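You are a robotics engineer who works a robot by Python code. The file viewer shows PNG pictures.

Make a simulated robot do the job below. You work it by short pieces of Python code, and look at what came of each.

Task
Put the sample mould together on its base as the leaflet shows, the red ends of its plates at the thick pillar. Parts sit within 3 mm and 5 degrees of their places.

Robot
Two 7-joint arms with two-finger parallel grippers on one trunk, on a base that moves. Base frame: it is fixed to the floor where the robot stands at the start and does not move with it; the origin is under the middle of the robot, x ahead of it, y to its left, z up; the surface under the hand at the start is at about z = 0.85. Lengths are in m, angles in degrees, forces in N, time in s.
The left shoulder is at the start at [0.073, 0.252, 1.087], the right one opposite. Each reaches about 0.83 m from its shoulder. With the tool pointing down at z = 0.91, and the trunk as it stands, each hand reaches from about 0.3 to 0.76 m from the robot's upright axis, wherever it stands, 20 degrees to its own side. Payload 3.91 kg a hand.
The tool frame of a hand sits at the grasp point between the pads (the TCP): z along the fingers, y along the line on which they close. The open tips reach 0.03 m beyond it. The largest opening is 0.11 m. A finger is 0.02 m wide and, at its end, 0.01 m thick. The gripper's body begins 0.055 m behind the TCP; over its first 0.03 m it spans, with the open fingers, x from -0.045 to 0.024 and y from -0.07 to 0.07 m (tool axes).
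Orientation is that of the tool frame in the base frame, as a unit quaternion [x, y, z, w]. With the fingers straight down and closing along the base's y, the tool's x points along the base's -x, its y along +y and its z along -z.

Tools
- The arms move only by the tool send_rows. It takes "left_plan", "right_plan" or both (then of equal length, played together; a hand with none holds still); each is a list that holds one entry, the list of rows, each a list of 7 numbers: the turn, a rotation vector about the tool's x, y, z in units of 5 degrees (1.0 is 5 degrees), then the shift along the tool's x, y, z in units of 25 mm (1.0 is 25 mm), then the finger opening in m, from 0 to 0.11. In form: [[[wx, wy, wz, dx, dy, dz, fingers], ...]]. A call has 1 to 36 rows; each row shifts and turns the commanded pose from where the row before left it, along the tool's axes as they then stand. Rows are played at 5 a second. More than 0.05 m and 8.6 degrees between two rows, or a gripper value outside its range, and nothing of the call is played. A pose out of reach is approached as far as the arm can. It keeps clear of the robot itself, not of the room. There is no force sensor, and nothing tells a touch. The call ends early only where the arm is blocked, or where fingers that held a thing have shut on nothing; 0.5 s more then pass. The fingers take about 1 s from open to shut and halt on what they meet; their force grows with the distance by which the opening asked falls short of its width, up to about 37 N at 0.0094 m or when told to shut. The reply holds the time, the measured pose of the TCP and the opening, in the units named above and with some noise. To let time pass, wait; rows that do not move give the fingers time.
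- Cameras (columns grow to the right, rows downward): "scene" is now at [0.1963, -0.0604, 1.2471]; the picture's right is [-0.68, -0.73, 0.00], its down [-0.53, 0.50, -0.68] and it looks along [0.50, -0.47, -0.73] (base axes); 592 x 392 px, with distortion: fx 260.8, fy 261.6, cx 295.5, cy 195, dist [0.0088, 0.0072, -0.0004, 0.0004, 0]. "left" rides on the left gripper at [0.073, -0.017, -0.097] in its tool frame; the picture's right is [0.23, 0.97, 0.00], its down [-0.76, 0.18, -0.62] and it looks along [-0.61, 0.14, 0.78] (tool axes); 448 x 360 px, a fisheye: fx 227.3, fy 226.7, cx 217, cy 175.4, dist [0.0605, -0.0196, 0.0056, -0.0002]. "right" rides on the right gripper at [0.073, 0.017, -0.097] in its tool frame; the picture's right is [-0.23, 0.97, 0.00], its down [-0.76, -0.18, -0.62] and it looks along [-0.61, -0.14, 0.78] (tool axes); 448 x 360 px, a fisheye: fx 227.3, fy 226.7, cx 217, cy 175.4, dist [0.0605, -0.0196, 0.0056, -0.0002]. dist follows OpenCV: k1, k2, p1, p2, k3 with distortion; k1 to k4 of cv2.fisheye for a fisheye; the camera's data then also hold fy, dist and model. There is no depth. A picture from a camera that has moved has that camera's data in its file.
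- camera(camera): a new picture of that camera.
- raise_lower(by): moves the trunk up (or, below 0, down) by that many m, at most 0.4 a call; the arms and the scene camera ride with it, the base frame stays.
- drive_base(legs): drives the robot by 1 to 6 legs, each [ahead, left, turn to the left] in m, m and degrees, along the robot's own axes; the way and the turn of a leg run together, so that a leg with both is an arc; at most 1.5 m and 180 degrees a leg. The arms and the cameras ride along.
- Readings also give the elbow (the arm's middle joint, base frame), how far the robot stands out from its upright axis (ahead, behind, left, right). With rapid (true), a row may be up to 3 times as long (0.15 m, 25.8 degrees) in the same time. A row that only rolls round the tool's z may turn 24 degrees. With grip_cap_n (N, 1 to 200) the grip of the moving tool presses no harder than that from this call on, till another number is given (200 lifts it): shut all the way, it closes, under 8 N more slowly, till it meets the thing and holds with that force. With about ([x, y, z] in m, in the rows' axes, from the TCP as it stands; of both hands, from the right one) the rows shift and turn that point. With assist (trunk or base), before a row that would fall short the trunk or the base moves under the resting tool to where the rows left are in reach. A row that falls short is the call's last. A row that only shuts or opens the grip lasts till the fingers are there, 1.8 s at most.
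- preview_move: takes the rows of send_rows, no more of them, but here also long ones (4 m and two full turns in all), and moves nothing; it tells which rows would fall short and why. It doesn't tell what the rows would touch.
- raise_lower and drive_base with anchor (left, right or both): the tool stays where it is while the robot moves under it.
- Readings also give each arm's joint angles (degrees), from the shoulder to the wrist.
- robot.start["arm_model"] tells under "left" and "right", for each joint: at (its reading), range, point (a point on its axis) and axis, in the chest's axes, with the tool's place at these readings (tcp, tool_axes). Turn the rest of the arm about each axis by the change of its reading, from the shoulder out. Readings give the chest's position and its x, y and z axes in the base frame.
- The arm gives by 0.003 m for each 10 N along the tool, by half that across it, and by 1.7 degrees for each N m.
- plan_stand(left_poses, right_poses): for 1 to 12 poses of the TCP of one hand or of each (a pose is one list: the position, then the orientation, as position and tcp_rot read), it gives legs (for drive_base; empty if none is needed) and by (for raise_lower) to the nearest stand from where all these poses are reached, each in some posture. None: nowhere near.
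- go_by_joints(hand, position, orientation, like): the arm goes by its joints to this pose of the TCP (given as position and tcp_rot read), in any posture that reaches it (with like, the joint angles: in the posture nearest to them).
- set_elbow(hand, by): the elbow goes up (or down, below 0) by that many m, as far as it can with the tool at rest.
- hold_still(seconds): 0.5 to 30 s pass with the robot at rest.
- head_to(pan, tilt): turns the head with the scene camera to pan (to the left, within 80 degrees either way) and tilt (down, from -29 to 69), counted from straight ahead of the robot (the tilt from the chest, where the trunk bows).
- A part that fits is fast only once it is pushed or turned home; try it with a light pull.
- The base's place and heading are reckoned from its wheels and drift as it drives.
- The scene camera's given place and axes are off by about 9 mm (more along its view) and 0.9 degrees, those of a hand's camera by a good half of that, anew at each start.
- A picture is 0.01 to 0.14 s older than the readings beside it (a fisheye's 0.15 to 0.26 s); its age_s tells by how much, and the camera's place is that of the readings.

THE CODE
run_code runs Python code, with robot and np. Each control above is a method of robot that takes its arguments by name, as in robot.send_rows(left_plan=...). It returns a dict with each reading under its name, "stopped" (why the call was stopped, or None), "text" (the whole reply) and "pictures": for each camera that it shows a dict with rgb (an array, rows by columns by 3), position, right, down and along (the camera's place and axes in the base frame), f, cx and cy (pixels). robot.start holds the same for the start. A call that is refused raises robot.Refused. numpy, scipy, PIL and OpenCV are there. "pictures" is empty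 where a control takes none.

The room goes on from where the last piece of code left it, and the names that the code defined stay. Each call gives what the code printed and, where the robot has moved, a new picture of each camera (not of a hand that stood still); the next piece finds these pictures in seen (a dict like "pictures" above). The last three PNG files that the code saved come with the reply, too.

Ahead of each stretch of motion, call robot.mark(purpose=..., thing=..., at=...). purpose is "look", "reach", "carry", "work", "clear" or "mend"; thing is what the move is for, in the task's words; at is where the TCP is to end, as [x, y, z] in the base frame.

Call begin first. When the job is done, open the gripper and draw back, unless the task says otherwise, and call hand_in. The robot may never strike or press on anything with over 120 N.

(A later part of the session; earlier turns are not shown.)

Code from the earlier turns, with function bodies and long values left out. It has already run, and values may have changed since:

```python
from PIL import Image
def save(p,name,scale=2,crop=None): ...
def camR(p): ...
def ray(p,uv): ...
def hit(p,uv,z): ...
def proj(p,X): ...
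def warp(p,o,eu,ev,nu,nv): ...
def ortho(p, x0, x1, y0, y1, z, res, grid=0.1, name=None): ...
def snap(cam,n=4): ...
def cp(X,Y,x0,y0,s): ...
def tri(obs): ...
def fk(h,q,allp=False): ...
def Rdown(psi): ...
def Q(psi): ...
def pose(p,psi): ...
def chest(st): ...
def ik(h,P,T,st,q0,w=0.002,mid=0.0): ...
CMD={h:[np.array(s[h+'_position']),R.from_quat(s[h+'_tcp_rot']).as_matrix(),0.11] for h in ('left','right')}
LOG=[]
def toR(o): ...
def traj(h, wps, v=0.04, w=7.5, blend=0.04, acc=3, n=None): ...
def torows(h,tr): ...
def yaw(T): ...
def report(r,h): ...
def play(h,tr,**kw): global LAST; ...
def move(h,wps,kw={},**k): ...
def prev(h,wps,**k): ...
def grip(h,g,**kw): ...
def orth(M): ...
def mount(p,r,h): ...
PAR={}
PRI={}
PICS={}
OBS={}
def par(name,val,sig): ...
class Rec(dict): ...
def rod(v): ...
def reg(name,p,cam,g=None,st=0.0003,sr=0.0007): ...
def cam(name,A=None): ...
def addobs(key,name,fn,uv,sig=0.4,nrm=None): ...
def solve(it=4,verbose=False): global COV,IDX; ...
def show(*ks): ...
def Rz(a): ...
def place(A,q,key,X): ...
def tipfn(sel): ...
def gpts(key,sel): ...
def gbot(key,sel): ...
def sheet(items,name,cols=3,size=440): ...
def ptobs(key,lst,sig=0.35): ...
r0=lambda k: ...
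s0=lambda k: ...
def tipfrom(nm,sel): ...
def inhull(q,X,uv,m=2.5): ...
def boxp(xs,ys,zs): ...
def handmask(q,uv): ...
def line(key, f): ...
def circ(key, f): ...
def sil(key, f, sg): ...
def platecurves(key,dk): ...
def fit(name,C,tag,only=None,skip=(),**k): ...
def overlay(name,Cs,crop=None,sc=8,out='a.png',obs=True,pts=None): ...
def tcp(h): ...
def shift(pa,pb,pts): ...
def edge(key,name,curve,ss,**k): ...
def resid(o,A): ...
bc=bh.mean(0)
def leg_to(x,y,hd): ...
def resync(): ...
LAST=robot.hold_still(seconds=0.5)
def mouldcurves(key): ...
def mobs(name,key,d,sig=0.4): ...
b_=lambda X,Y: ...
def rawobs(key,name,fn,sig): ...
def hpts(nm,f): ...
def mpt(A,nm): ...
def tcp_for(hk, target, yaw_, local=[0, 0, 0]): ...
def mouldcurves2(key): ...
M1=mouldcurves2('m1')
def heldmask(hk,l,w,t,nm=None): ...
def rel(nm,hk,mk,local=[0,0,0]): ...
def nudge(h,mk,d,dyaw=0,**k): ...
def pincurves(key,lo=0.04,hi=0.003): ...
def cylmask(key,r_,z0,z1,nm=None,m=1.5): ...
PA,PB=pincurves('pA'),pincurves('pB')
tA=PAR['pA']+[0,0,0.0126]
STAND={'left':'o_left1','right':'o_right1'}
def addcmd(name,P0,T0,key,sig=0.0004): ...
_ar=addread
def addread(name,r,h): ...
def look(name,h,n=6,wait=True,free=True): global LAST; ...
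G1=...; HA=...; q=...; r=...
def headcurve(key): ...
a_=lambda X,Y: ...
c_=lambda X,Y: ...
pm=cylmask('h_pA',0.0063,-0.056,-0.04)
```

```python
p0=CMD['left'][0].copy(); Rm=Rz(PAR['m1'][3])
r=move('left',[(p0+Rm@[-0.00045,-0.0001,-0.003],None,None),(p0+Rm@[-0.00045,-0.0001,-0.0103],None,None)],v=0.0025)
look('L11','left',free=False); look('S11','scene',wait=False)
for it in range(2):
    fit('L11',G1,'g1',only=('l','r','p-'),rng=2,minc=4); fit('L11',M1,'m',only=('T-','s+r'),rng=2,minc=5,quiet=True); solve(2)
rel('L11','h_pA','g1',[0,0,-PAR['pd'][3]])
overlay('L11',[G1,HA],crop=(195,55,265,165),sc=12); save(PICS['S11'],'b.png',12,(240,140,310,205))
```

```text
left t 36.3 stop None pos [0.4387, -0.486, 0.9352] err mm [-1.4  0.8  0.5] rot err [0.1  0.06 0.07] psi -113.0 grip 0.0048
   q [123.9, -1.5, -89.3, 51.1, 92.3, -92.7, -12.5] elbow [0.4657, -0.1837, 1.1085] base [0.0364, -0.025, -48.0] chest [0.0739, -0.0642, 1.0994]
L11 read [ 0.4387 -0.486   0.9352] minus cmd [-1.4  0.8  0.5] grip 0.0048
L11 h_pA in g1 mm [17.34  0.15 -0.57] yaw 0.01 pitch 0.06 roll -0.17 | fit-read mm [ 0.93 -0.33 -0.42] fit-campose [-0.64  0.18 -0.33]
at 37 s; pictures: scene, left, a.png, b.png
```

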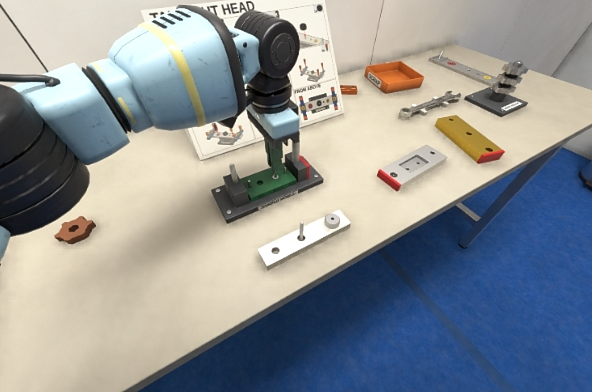

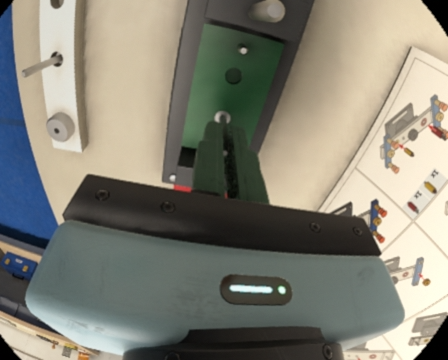

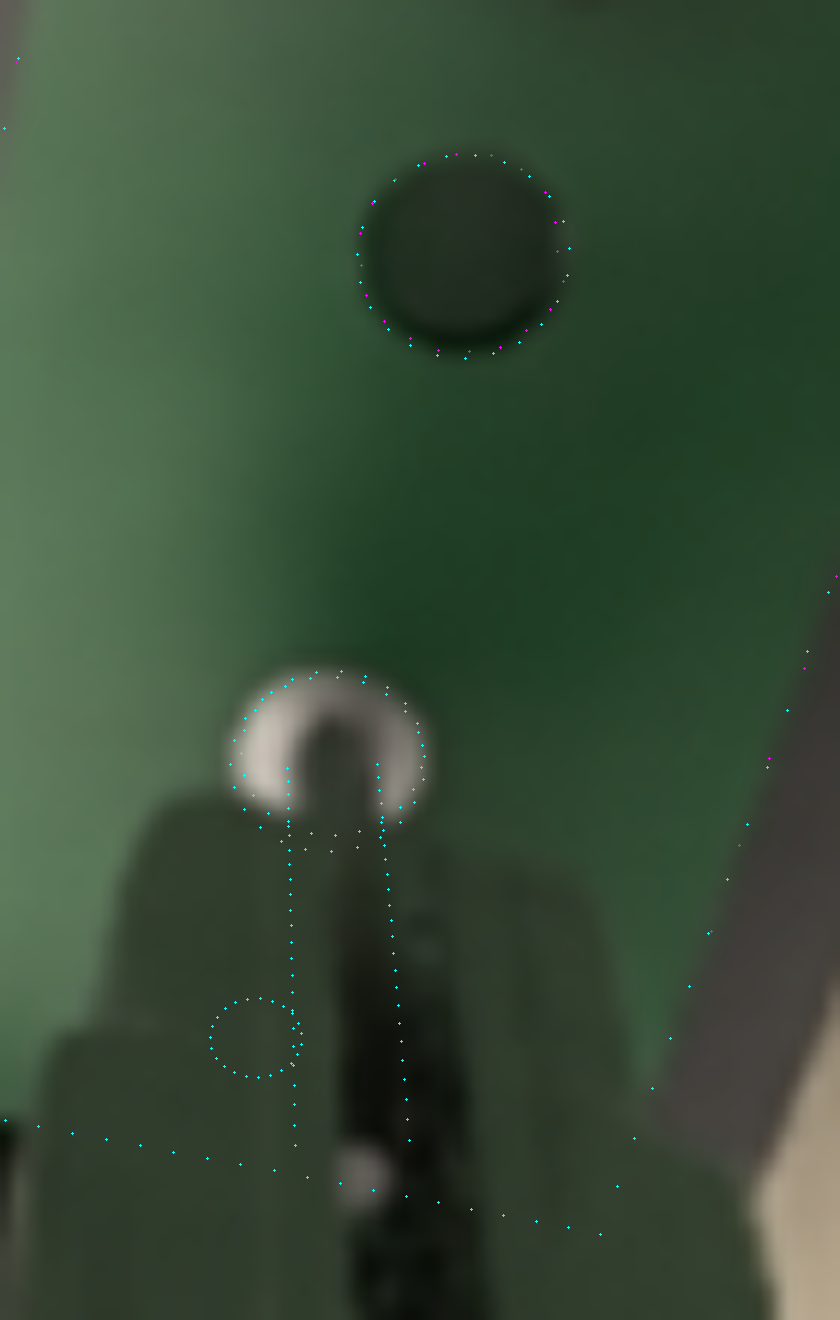

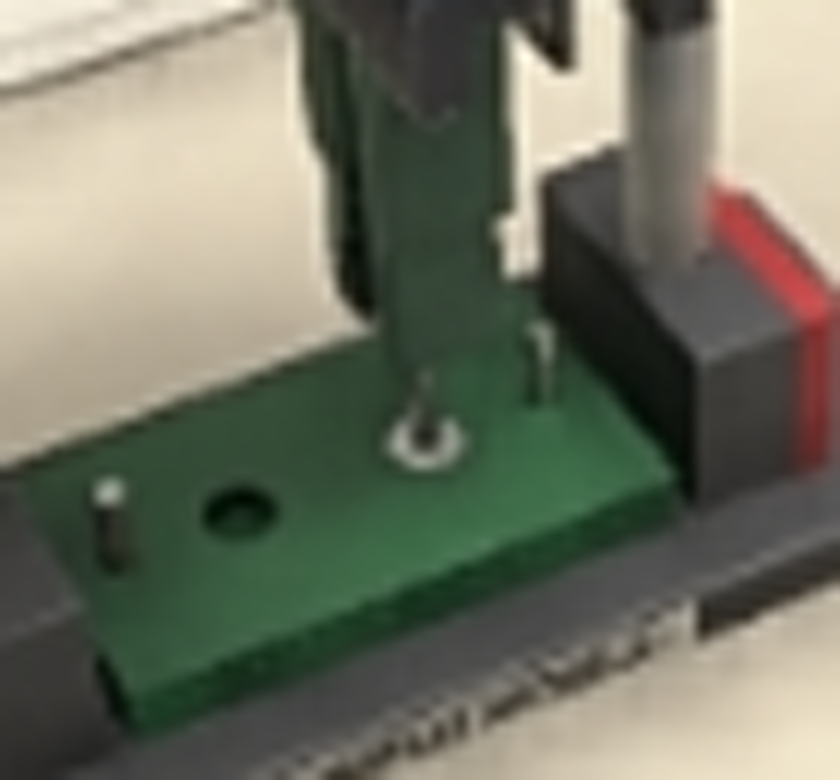

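```python
p0=CMD['left'][0].copy(); tB=tA+PAR['pB']-PAR['pA']; tB[2]=tA[2]
robot.mark(purpose="clear",thing="first ejector pin",at=list(p0+[0,0,0.035]))
r=grip('left',0.026)
wp=[(p0+[0,0,0.05],None,None),(tB+[0,0,0.05],None,None),(tB,None,None)]
robot.mark(purpose="reach",thing="second ejector pin",at=list(tB))
r=move('left',wp,v=0.025,blend=0.022)
look('L12','left'); look('S12','scene',wait=False)
for rg in (2.5,1.5):
    fit('L12',PB,'pB',only=('l','r'),rng=rg,minc=6); fit('L12',M1,'m',only=('s-l','s-r','P-l','P-r'),rng=rg,minc=6); solve(3)
q=cam('L12'); print('pin in tool',q['T'].T@(PAR['pB']-q['P']))
overlay('L12',[PB],crop=(170,85,280,205),sc=10); overlay('L12',[M1,G1],crop=(290,45,448,225),sc=7,out='b.png')
```

```text
left t 37.4 stop None pos [0.439, -0.4858, 0.9351] err mm [-1.1  1.   0.4] rot err [0.03 0.16 0.07] psi -113.0 grip 0.0258
   q [123.9, -1.4, -89.3, 51.1, 92.3, -92.7, -12.5] elbow [0.4657, -0.1837, 1.1085] base [0.0365, -0.025, -48.0] chest [0.074, -0.0642, 1.0994]
left t 40.4 stop None pos [0.3122, -0.4025, 0.9183] err mm [-0.9  0.4  0.3] rot err [0.03 0.16 0.07] psi -113.0 grip 0.0258
   q [123.2, 5.1, -89.6, 89.5, 92.7, -90.6, 19.3] elbow [0.4957, -0.1547, 1.1029] base [0.0365, -0.025, -48.0] chest [0.0742, -0.0641, 1.0986]
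L12 read [ 0.3123 -0.4025  0.9185] minus cmd [-0.8  0.4  0.5] grip 0.0258
pin in tool [-0.      0.      0.0119]
at 41 s; pictures: scene, left, a.png, b.png
```

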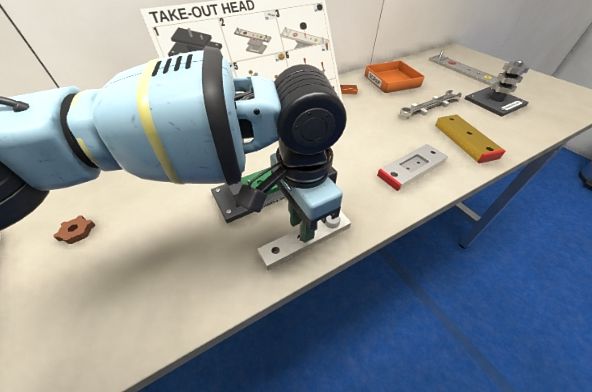

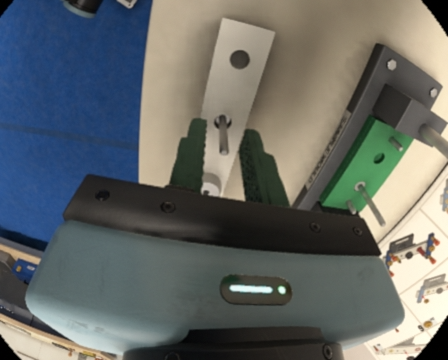

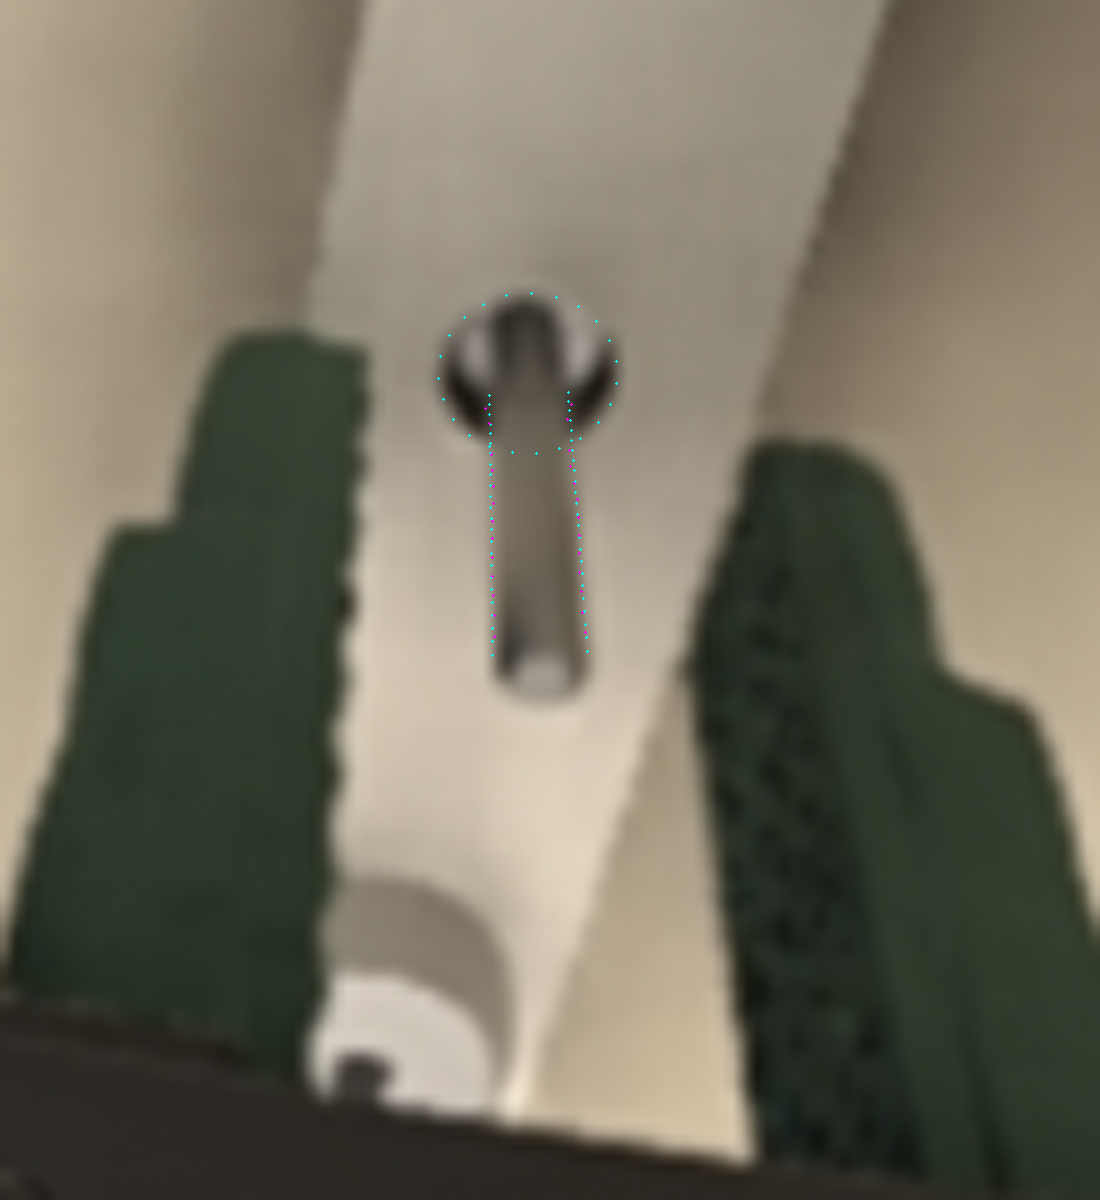

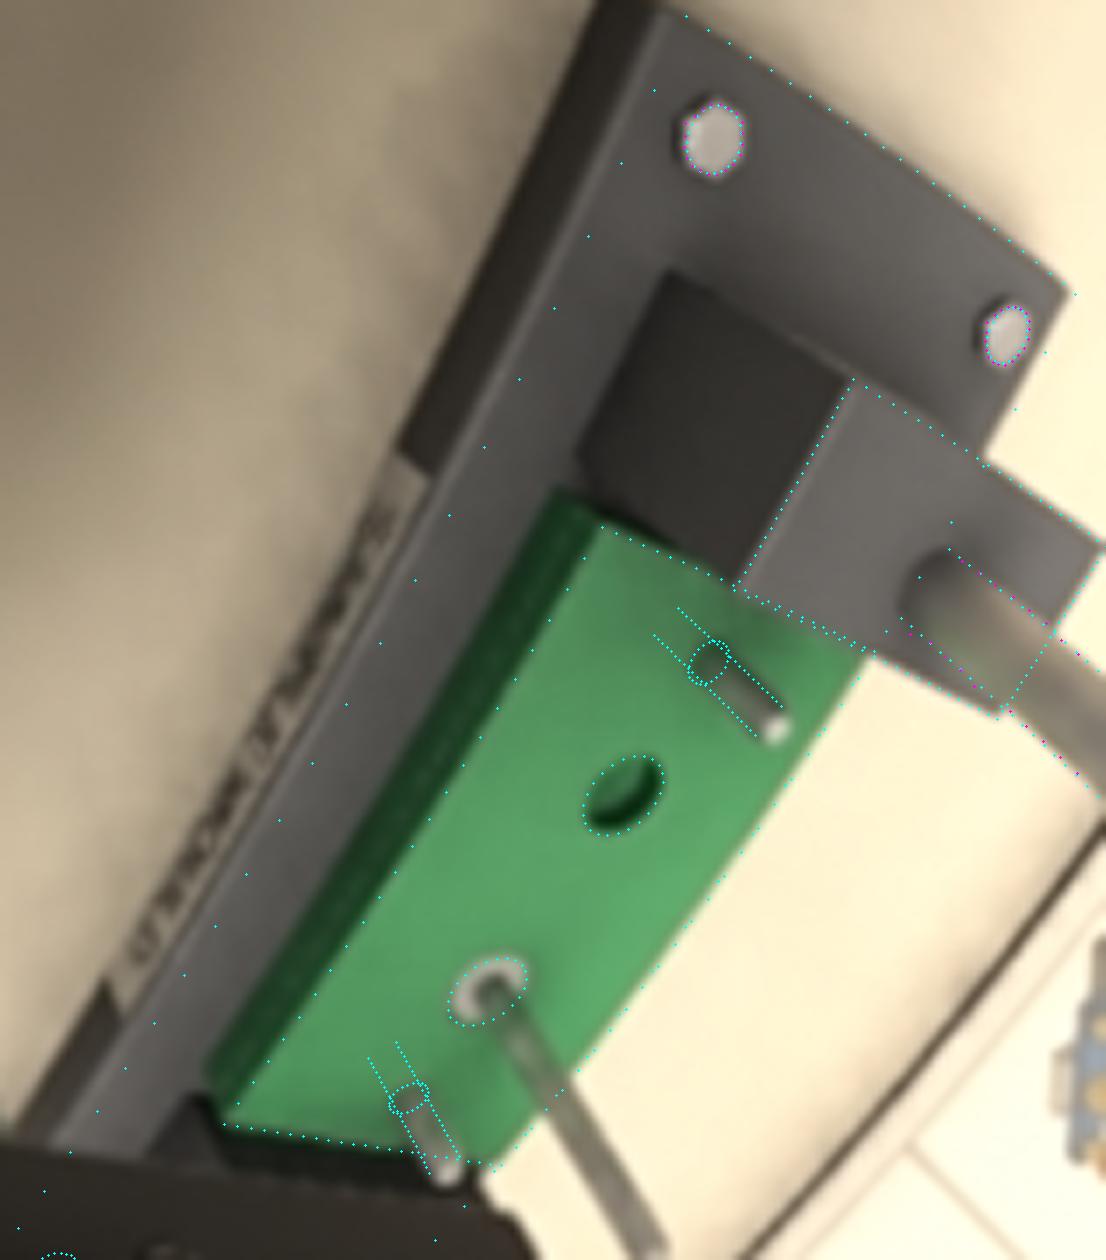

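```python
fit('L12',G1,'g1',only=('l','r','p-'),rng=1.5,minc=8)
mobs('L12','m1',{'G-':cp(776,728,290,45,7),'G+':cp(448,1173,290,45,7)},0.4)
r=grip('left',0.0)
if 0.002<r['left_grip_width']<0.008:
    p0=CMD['left'][0].copy(); h1=place(PAR,None,'g1',[-0.018,0,0])[0]; tg=np.array([h1[0]+0.0003,h1[1]+0.0002,0.943])
    robot.mark(purpose="carry",thing="second ejector pin",at=[tg[0],tg[1],0.9347])
    r=move('left',[(p0+[0,0,0.048],None,None),(tg+[0,0,0.022],None,None),(tg,None,None)],v=0.02,blend=0.025)
    look('L13','left'); look('S13','scene',wait=False)
    par('h_pB',[0.0,0.0002,-0.0119,0,0,0],[0.001,0.0004,0.001,1e-5,0.003,0.02]); HB=pincurves('h_pB',0.05,0.003); HB.pop('hole'); HB.update(headcurve('h_pB'))
    rawobs('pinz','L12',lambda A,q:place(A,q,'h_pB',[0,0,0])[0]-A['pB'],np.array([0.0005,0.0005,0.0002]))
    pm=cylmask('h_pB',0.0063,-0.056,-0.04)
    for it in range(2):
        fit('L13',G1,'g1',only=('l','r','p-'),rng=1.5,minc=4,mask=pm); fit('L13',HB,'hp',only=('head',),rng=2,minc=8)
        fit('L13',M1,'m',only=('T-','s-l','s-r','P-l','P-r'),rng=2,minc=5,quiet=True); solve(3)
    rel('L13','h_pB','g1',[0,0,-PAR['pd'][3]]); show('h_pB')
    overlay('L13',[G1,HB,M1],crop=(185,0,305,150),sc=9); save(PICS['S13'],'b.png',9,(200,132,332,227))
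```

```text
left t 43.0 stop None pos [0.3124, -0.4025, 0.9185] err mm [-0.7  0.4  0.5] rot err [0.03 0.16 0.07] psi -113.0 grip 0.0051
   q [123.2, 5.1, -89.6, 89.5, 92.7, -90.6, 19.3] elbow [0.4957, -0.1547, 1.1029] base [0.0365, -0.025, -48.0] chest [0.0742, -0.0641, 1.0986]
left t 46.0 stop None pos [0.4534, -0.4533, 0.9416] err mm [-0.3  0.2 -1.4] rot err [0.03 0.16 0.07] psi -113.0 grip 0.0051
   q [124.9, 6.5, -88.8, 63.3, 93.1, -93.4, -8.2] elbow [0.5034, -0.1511, 1.1129] base [0.0365, -0.025, -48.0] chest [0.0742, -0.0641, 1.0988]
L13 read [ 0.4535 -0.4532  0.9416] minus cmd [-0.2  0.3 -1.4] grip 0.0051
no edge L13 g1p-
no edge L13 g1p-
L13 h_pB in g1 mm [-18.15  -0.51   7.08] yaw 0.03 pitch -0.16 roll -0.08 | fit-read mm [-0.55 -0.27  0.9 ] fit-campose [ 0.34 -0.18 -0.8 ]
h_pB [-0.      0.0001 -0.012   0.     -0.0001  0.0031] +- [0.0005 0.0002 0.0007 0.     0.0027 0.0102]
at 47 s; pictures: scene, left, a.png, b.png
```

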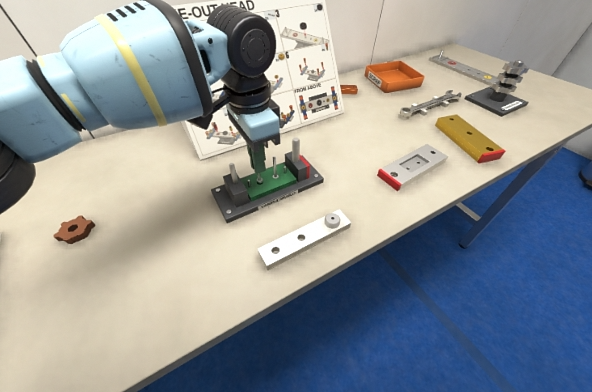

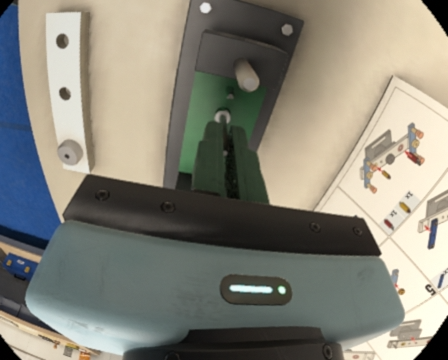

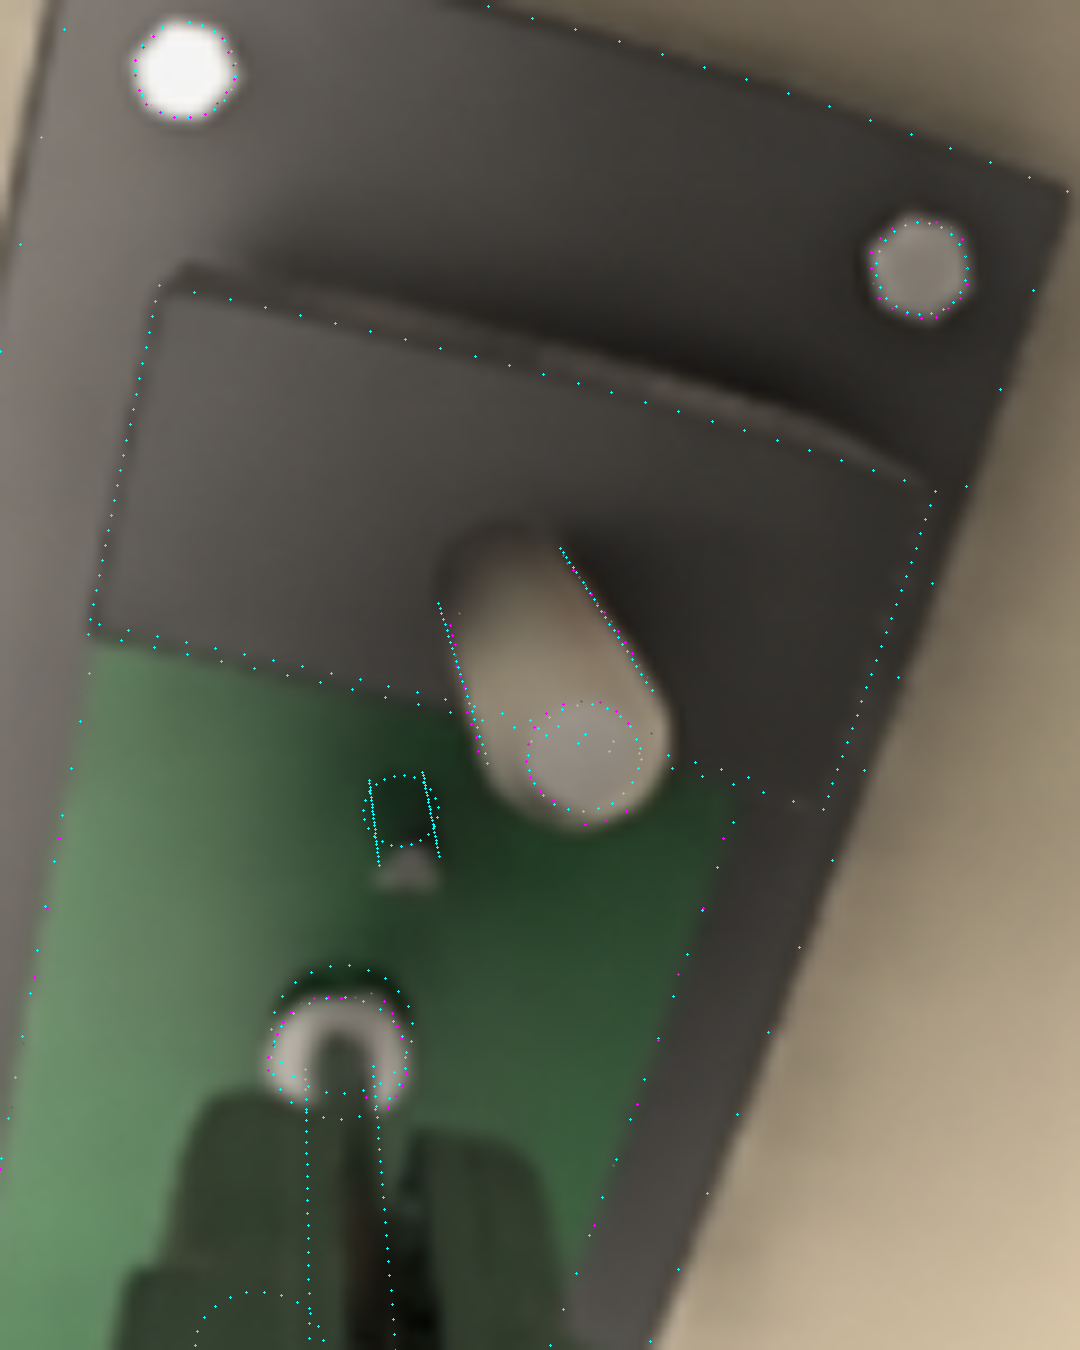

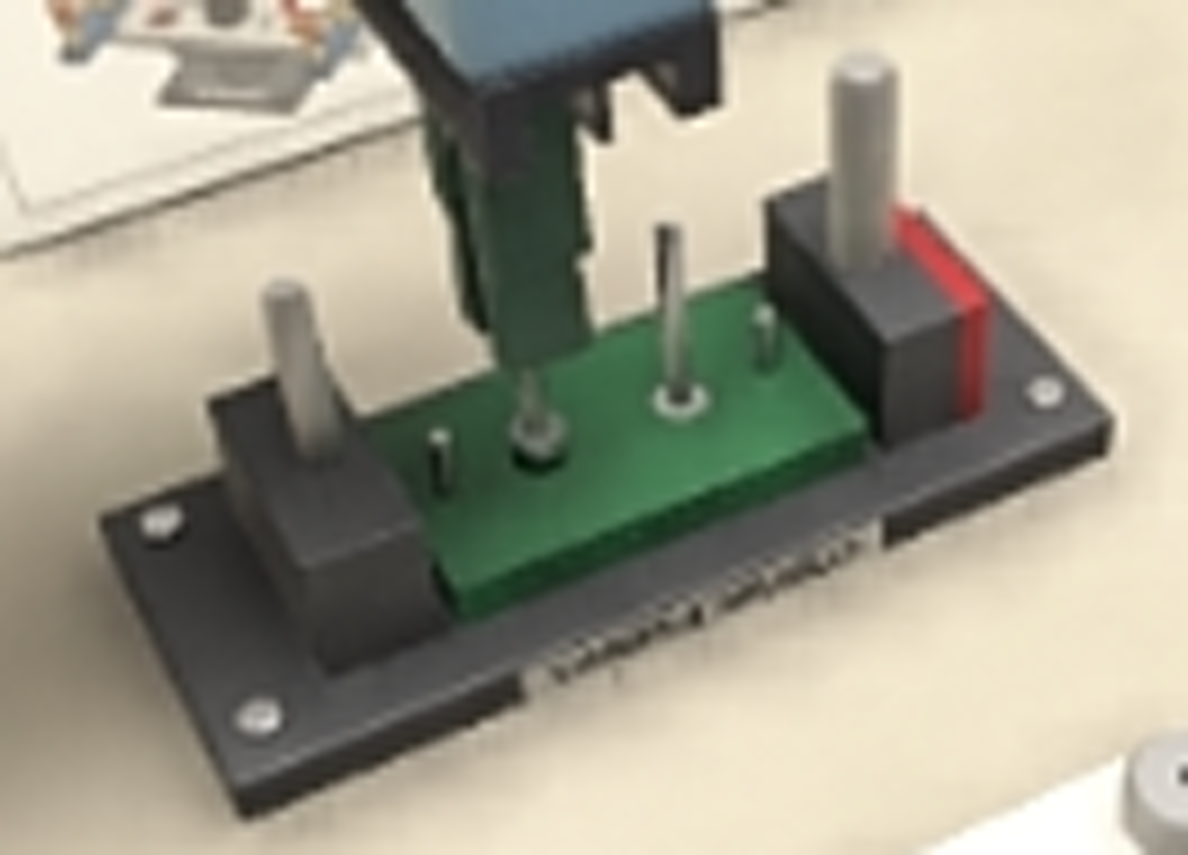

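```python
p0=CMD['left'][0].copy(); Rm=Rz(PAR['m1'][3])
r=move('left',[(p0+Rm@[0.00015,0.00045,-0.0015],None,None),(p0+Rm@[0.00015,0.00045,-0.008],None,None)],v=0.002)
look('L14','left',free=False); look('S14','scene',wait=False)
for it in range(2):
    fit('L14',G1,'g1',only=('l','r'),rng=2,minc=4); fit('L14',M1,'m',only=('T-','s-l','s-r','P-l','P-r'),rng=2.5,minc=5,quiet=True); solve(2)
rel('L14','h_pB','g1',[0,0,-PAR['pd'][3]])
overlay('L14',[G1,HB],crop=(195,55,265,165),sc=12); save(PICS['S14'],'b.png',12,(230,140,300,205))
```

```text
left t 48.2 stop None pos [0.4544, -0.4533, 0.934] err mm [ 0.4  0.6 -1. ] rot err [0.1  0.06 0.07] psi -113.0 grip 0.0051
   q [124.1, 6.5, -89.0, 63.2, 92.6, -92.9, -8.3] elbow [0.5033, -0.149, 1.1108] base [0.0365, -0.025, -48.0] chest [0.0742, -0.0641, 1.0988]
L14 read [ 0.4544 -0.4533  0.934 ] minus cmd [ 0.4  0.6 -1. ] grip 0.0051
L14 h_pB in g1 mm [-17.71   0.26  -1.03] yaw 0.02 pitch -0.19 roll -0.06 | fit-read mm [-0.87 -0.87  0.35] fit-campose [-0.03  1.12 -0.93]
at 49 s; pictures: scene, left, a.png, b.png
```

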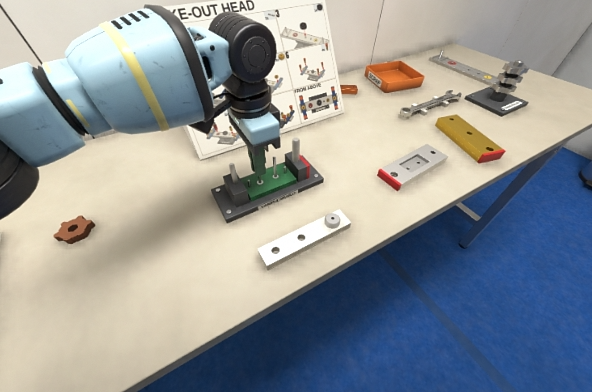

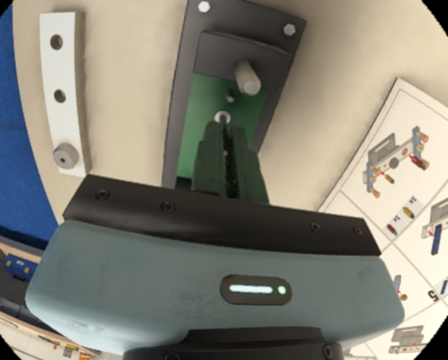

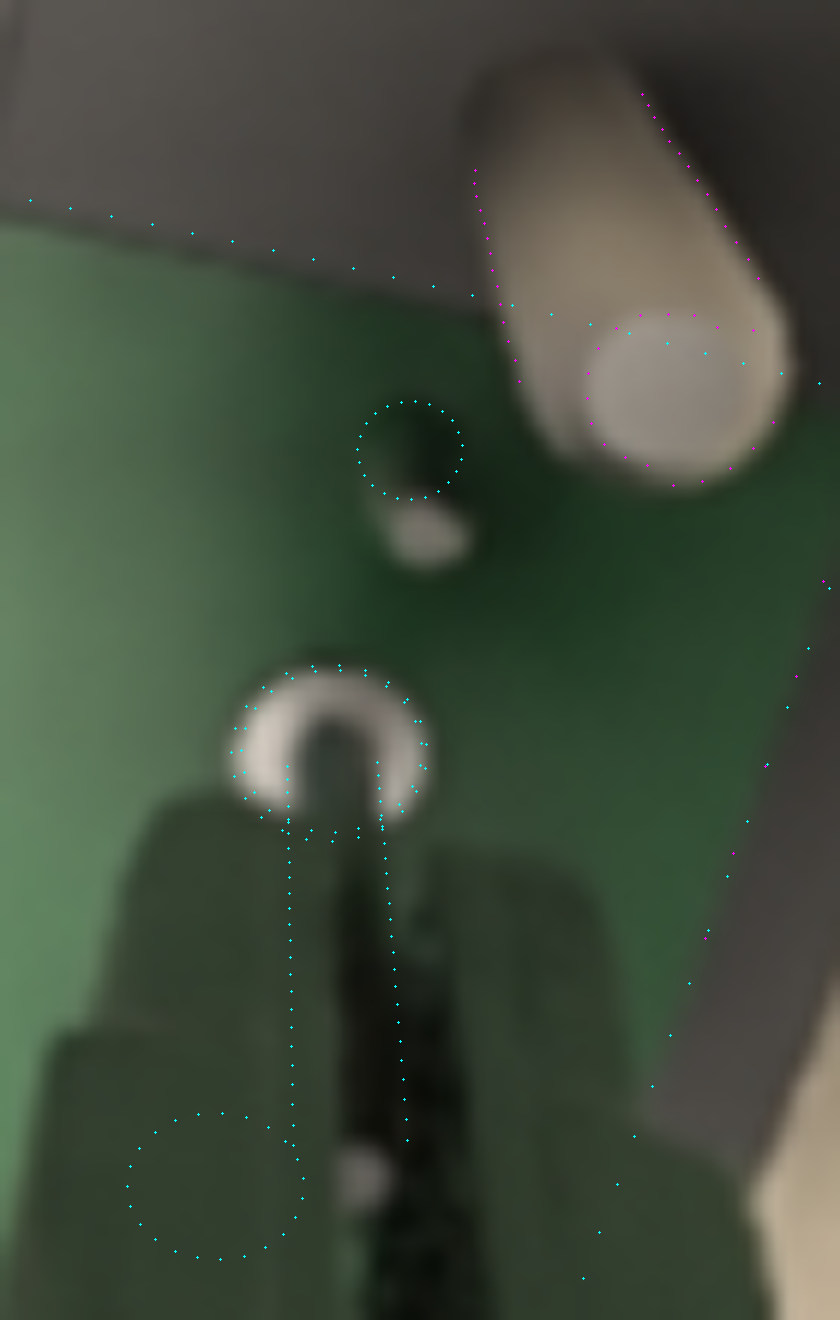

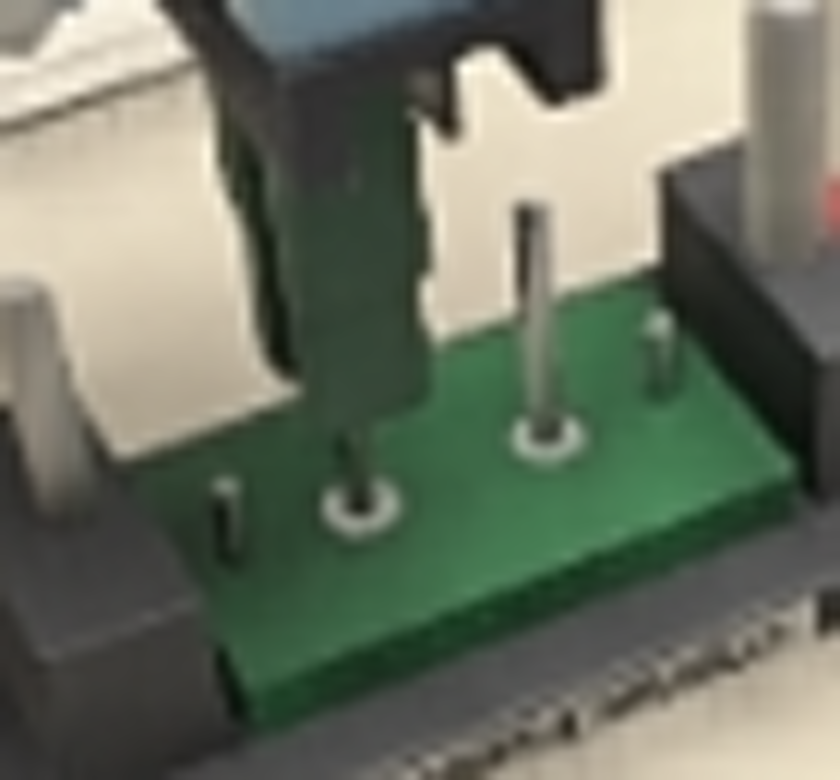

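```python
p0=CMD['left'][0].copy()
robot.mark(purpose="clear",thing="second ejector pin",at=list(p0+[0,0,0.06]))
r=grip('left',0.026)
r=move('left',[(p0+[0,0,0.06],None,0.08)],v=0.025)
look('L15','left'); look('S15','scene',wait=False)
for k,x in (('qA',0.0177),('qB',-0.0178)):
    X=place(PAR,None,'g1',[x,0,0.0515])[0]; par(k,list(X)+[0,0,0],[0.002,0.002,0.002,1e-5,0.004,0.004])
QA=pincurves('qA',0.046,0.003); QB=pincurves('qB',0.046,0.003)
for k,C in (('qA',QA),('qB',QB)): C.pop('hole'); C.update(headcurve(k))
overlay('L15',[G1,QA,QB,M1],crop=(180,0,300,200),sc=7); overlay('S15',[QA,QB],crop=(200,132,332,227),sc=9,out='b.png')
wpB=[([0.56,-0.25,1.005],-85,None),([0.63,0.02,1.005],-45,None),([0.70,0.27,1.005],-10,None),([bc[0],bc[1],0.995],5,None),([bc[0],bc[1],0.955],5,0.076)]
prev('left',wpB,v=0.045,w=8,blend=0.08)
```

```text
left t 49.3 stop None pos [0.4545, -0.4533, 0.9341] err mm [ 0.5  0.6 -0.9] rot err [0.03 0.16 0.07] psi -113.0 grip 0.0258
   q [124.1, 6.5, -89.0, 63.2, 92.6, -92.9, -8.3] elbow [0.5033, -0.149, 1.1108] base [0.0365, -0.025, -48.0] chest [0.0742, -0.0641, 1.0988]
left t 50.8 stop None pos [0.4542, -0.4548, 0.9955] err mm [ 0.2 -0.9  0.5] rot err [-0.16  0.03  0.07] psi -113.0 grip 0.0802
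   q [129.7, 5.4, -87.2, 60.4, 96.1, -97.6, -9.5] elbow [0.4941, -0.1529, 1.1384] base [0.0365, -0.025, -48.0] chest [0.0744, -0.0641, 1.0983]
L15 read [ 0.4545 -0.4547  0.9955] minus cmd [ 0.5 -0.8  0.5] grip 0.0802
23 every row is in reach
at 51 s; pictures: scene, left, a.png, b.png
```

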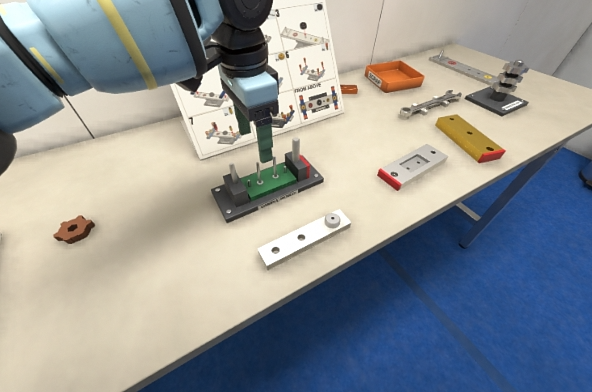

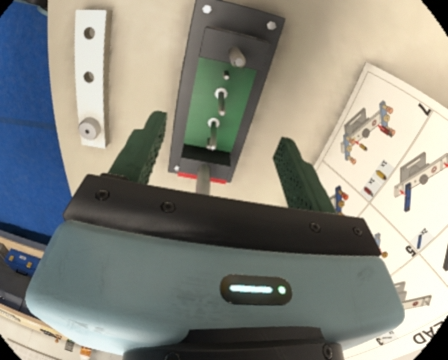

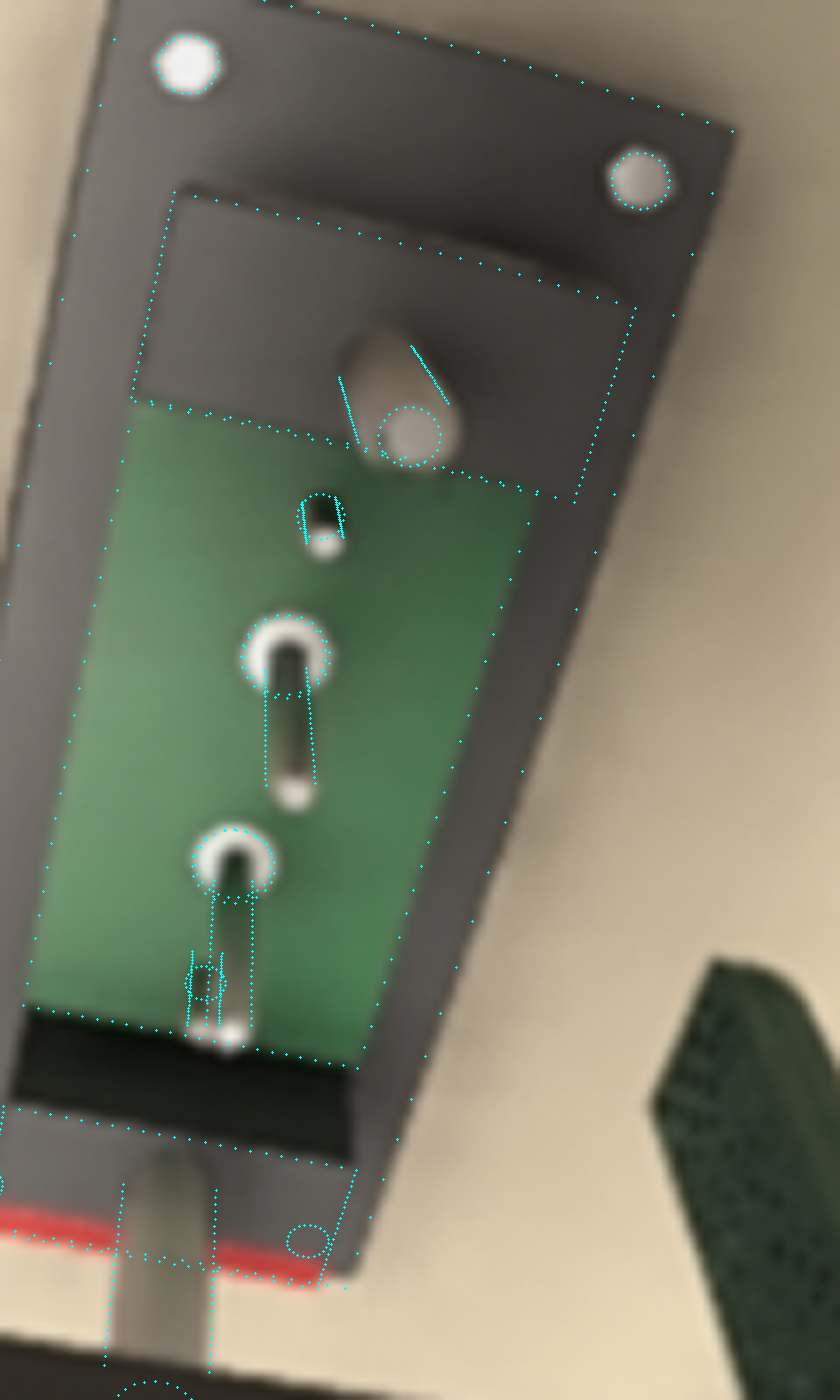

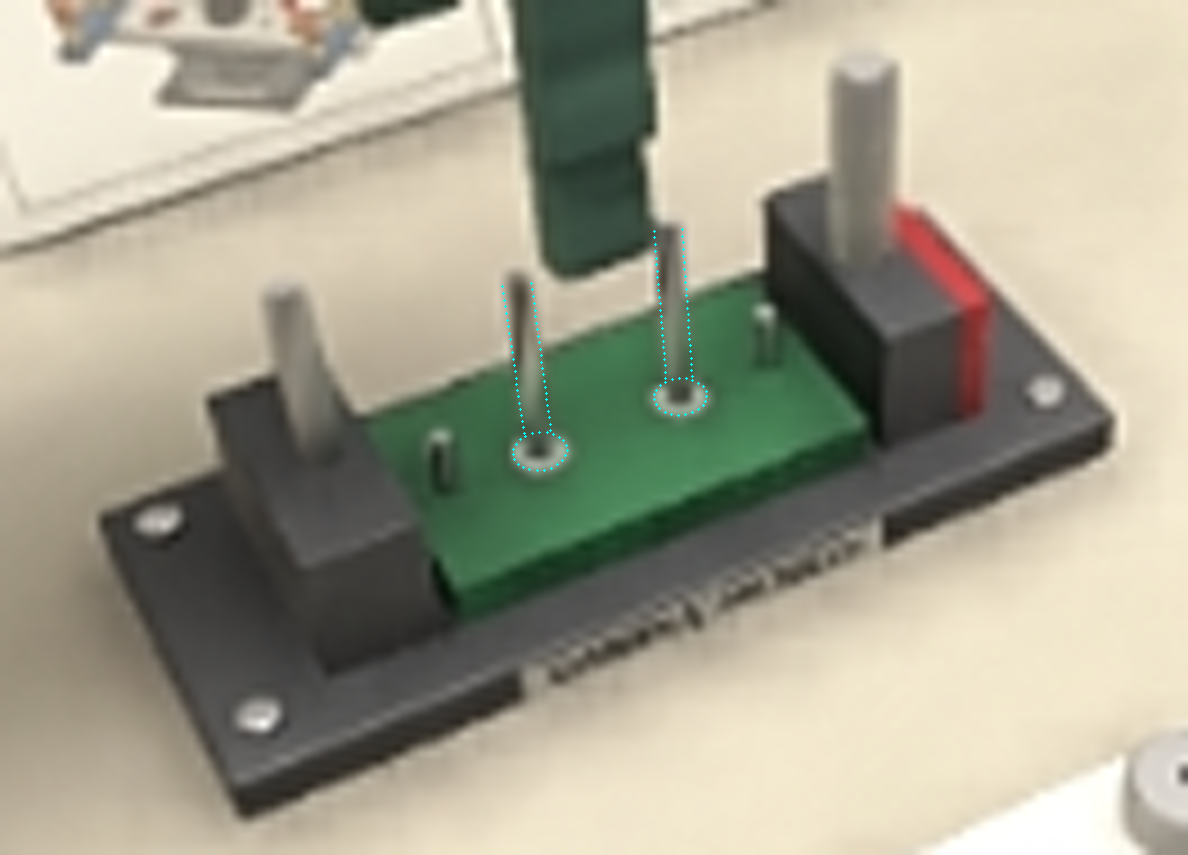

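```python
a_=lambda X,Y:cp(X,Y,180,0,7); c_=lambda X,Y:cp(X,Y,200,132,9)
def oobs(name,key,local,uv,sig=0.3,tag=''): addobs(key+'o'+tag,name,lambda A,q:place(A,q,key,local(A) if callable(local) else local),uv,sig)
oobs('L15','qB',[0,0,0],[a_(295,793)]); oobs('L15','qA',[0,0,0],[a_(231,1035)])
mobs('L15','m1',{'G-':a_(325,543),'P-':a_(411,437)})
mobs('S15','m1',{'s-r':c_(259,714),'s-l':c_(158,521),'s+r':c_(1046,390),'P+':c_(865,68),'G-':c_(440,436),'G+':c_(764,311)},0.3)
for it in range(2):
    fit('L15',G1,'g1',only=('l','r','far'),rng=1.5,minc=4); fit('L15',M1,'m',only=('s-l','s-r','s+r','k+i','P+l','P+r'),rng=1.5,minc=5,quiet=True)
    for k,C in (('qA',QA),('qB',QB)):
        for nm in ('L15','S15')+(('L12',) if k=='qA' else ()):
            fit(nm,C,k,only=('head',),rng=1.2,minc=15,mask=cylmask(k,0.003,-0.05,0,m=1))
            if nm!='L15': fit(nm,C,k,only=('l','r'),rng=1.2,minc=10)
    solve(3)
def inm(X,mk='m1'): return ((np.asarray(X)-PAR[mk][:3])@Rz(PAR[mk][3])*1000).round(2)
print(inm(PAR['qA'][:3]),inm(PAR['qB'][:3]),inm(PAR['g1'][:3])); show('qA','qB','m1','g1','pd','tip')
robot.mark(purpose="reach",thing="blue plate",at=[bc[0],bc[1],0.881])
r=move('left',wpB,v=0.045,w=8,blend=0.08)
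look('L16','left'); look('S16','scene',wait=False); look('R2','right',wait=False) if False else None
save(PICS['L16'],'a.png',3)
```

```text
[17.36  0.11 62.45] [-17.69   0.36  61.92] [-0.06 -0.05 10.63]
qA [ 0.4399 -0.4863  0.9231 -0.      0.0005  0.0005] +- [0.0003 0.0004 0.0007 0.     0.0034 0.003 ]
qB [ 0.4539 -0.4542  0.9226 -0.     -0.0005  0.0007] +- [0.0003 0.0004 0.0008 0.     0.0034 0.0032]
m1 [ 0.4466 -0.4703  0.8607 -1.9726] +- [0.0002 0.0004 0.0007 0.0011]
g1 [ 0.4466 -0.4703  0.8713 -1.972 ] +- [0.0002 0.0004 0.0006 0.0017]
pd [0.003  0.0436 0.007  0.052  0.0061 0.004 ] +- [0.     0.0003 0.0001 0.0004 0.0001 0.002 ]
tip [0.0097 0.0097 0.0331 0.0004] +- [0.0004 0.0004 0.0007 0.0002]
left t 56.3 stop None pos [0.7603, 0.363, 0.9562] err mm [-1.6 -1.5  1.2] rot err [0.11 0.   0.16] psi 5.2 grip 0.0772
   q [102.2, 111.4, -72.0, 69.3, 95.9, -93.0, 12.2] elbow [0.4536, 0.3693, 1.1269] base [0.0365, -0.025, -48.0] chest [0.0743, -0.0641, 1.0988]
L16 read [0.7606 0.3634 0.9562] minus cmd [-1.3 -1.1  1.2] grip 0.0772
at 57 s; pictures: scene, left, a.png
```

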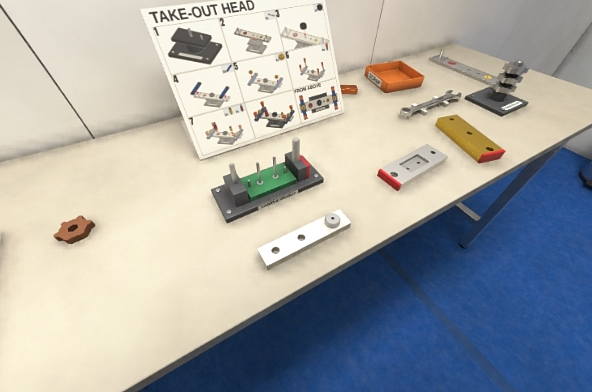

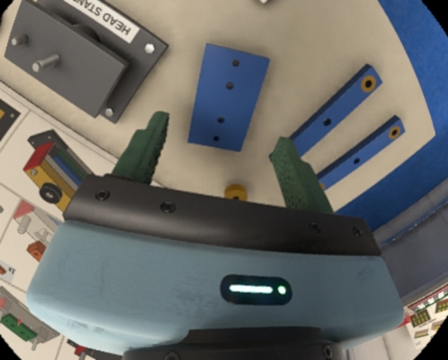

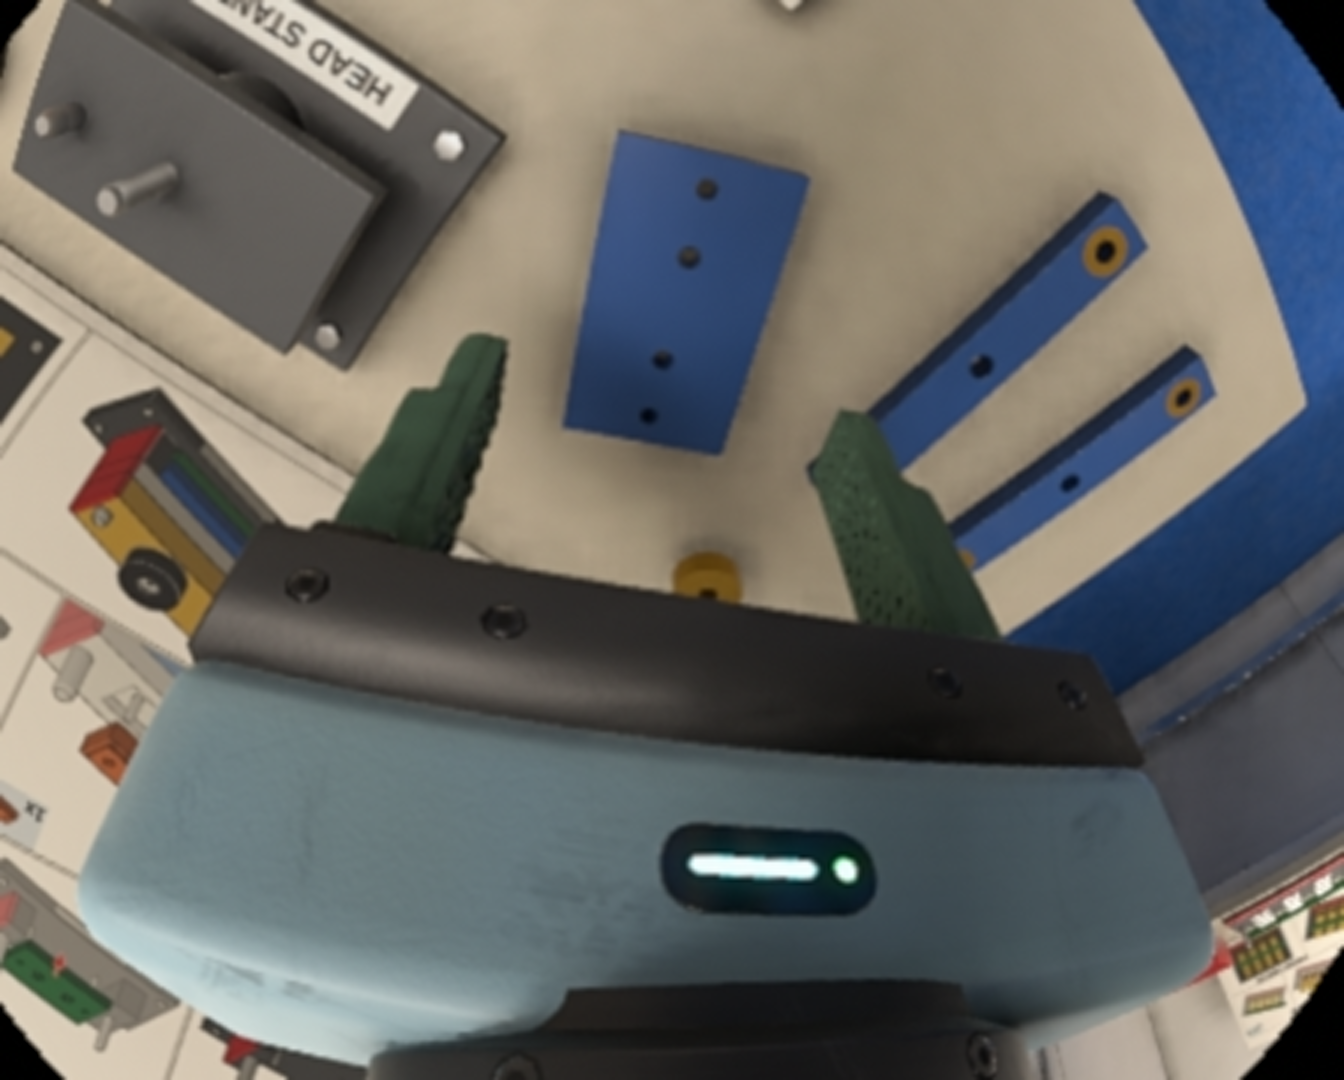

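```python
par('blue',[bc[0],bc[1],0.855,np.radians(5)],1); par('bdim',[0.0507,0.029,0.04,0.018,0.0033,0.0036,0.008],[0.001,0.0005,0.001,0.001,0.001,0.001,0.003])
rawobs('bsame','L16',lambda A,q:A['bdim'][2:4]-A['gdim'][2:4],0.00002)
BC=platecurves('blue','bdim')
oobs('L16','blue',lambda A:[[A['bdim'][2],0,0],[A['bdim'][3],0,0],[-A['bdim'][3],0,0],[-A['bdim'][2],0,0]],[cp(*a,0,0,3) for a in [(648,415),(662,359),(689,257),(707,189)]],0.6)
solve(3)
for it in range(2):
    fit('L16',BC,'b',skip=('near',),rng=1.5,minc=5); solve(2)
show('blue','bdim','green'); q=cam('L16'); print('blue in tool',q['T'].T@(PAR['blue'][:3]-q['P']),np.degrees(PAR['blue'][3])-yaw(q['T']))
# thickness from the first head picture
X=hit(cam('S1'),cp(88,541,170,140,8),0.855); print([proj(cam('S1'),X-[0,0,t])[0] for t in (0.006,0.008,0.01)],cp(92,559,170,140,8))
print('stand corner',(hit(q,cp(387,189,0,0,3),0.90)-PAR['blue'][:3])@Rz(PAR['blue'][3]),(hit(q,cp(507,137,0,0,3),0.855)-PAR['blue'][:3])@Rz(PAR['blue'][3]))
# leaflet plane
b0=np.array([0.9141,0.3896,0.847]); b1=np.array([0.7574,0.0051,0.847]); eu=(b1-b0)/np.linalg.norm(b1-b0)
c1=cam('S1'); d=ray(c1,cp(1168,197,200,65,7))[0]; top=c1['position']+d*((b1-c1['position'])@eu)/(d@eu); print(top)
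ev=(b1-top); Hh=np.linalg.norm(ev); ev/=Hh
LEAF=(b0-ev*Hh,eu,ev)
Image.fromarray(warp(q,LEAF[0],eu*0.0003,ev*0.0003,1400,1100)).save('b.png')
overlay('L16',[BC])
```

```text
blue [0.7617 0.3682 0.8542 0.0955] +- [0.0005 0.0004 0.0009 0.0023]
bdim [0.0511 0.0291 0.0399 0.018  0.0032 0.0036 0.008 ] +- [0.0002 0.0001 0.0001 0.     0.0001 0.0001 0.003 ]
green [ 0.4937 -0.0991  0.857  -1.0991] +- [0.0004 0.0004 0.0008 0.0015]
blue in tool [-0.0009  0.0038  0.1012] 0.31954473914147385
[array([181.1487, 209.0351]), array([181.3427, 209.6467]), array([181.536 , 210.2563])] [181.0625, 209.4375]
stand corner [-0.0348 -0.0793  0.0458] [-0.044  -0.0598  0.0008]
[ 0.8951 -0.051   1.1083]
L16 crop (176, 33, 279, 161) 10
at 57 s; pictures: b.png, a.png
```

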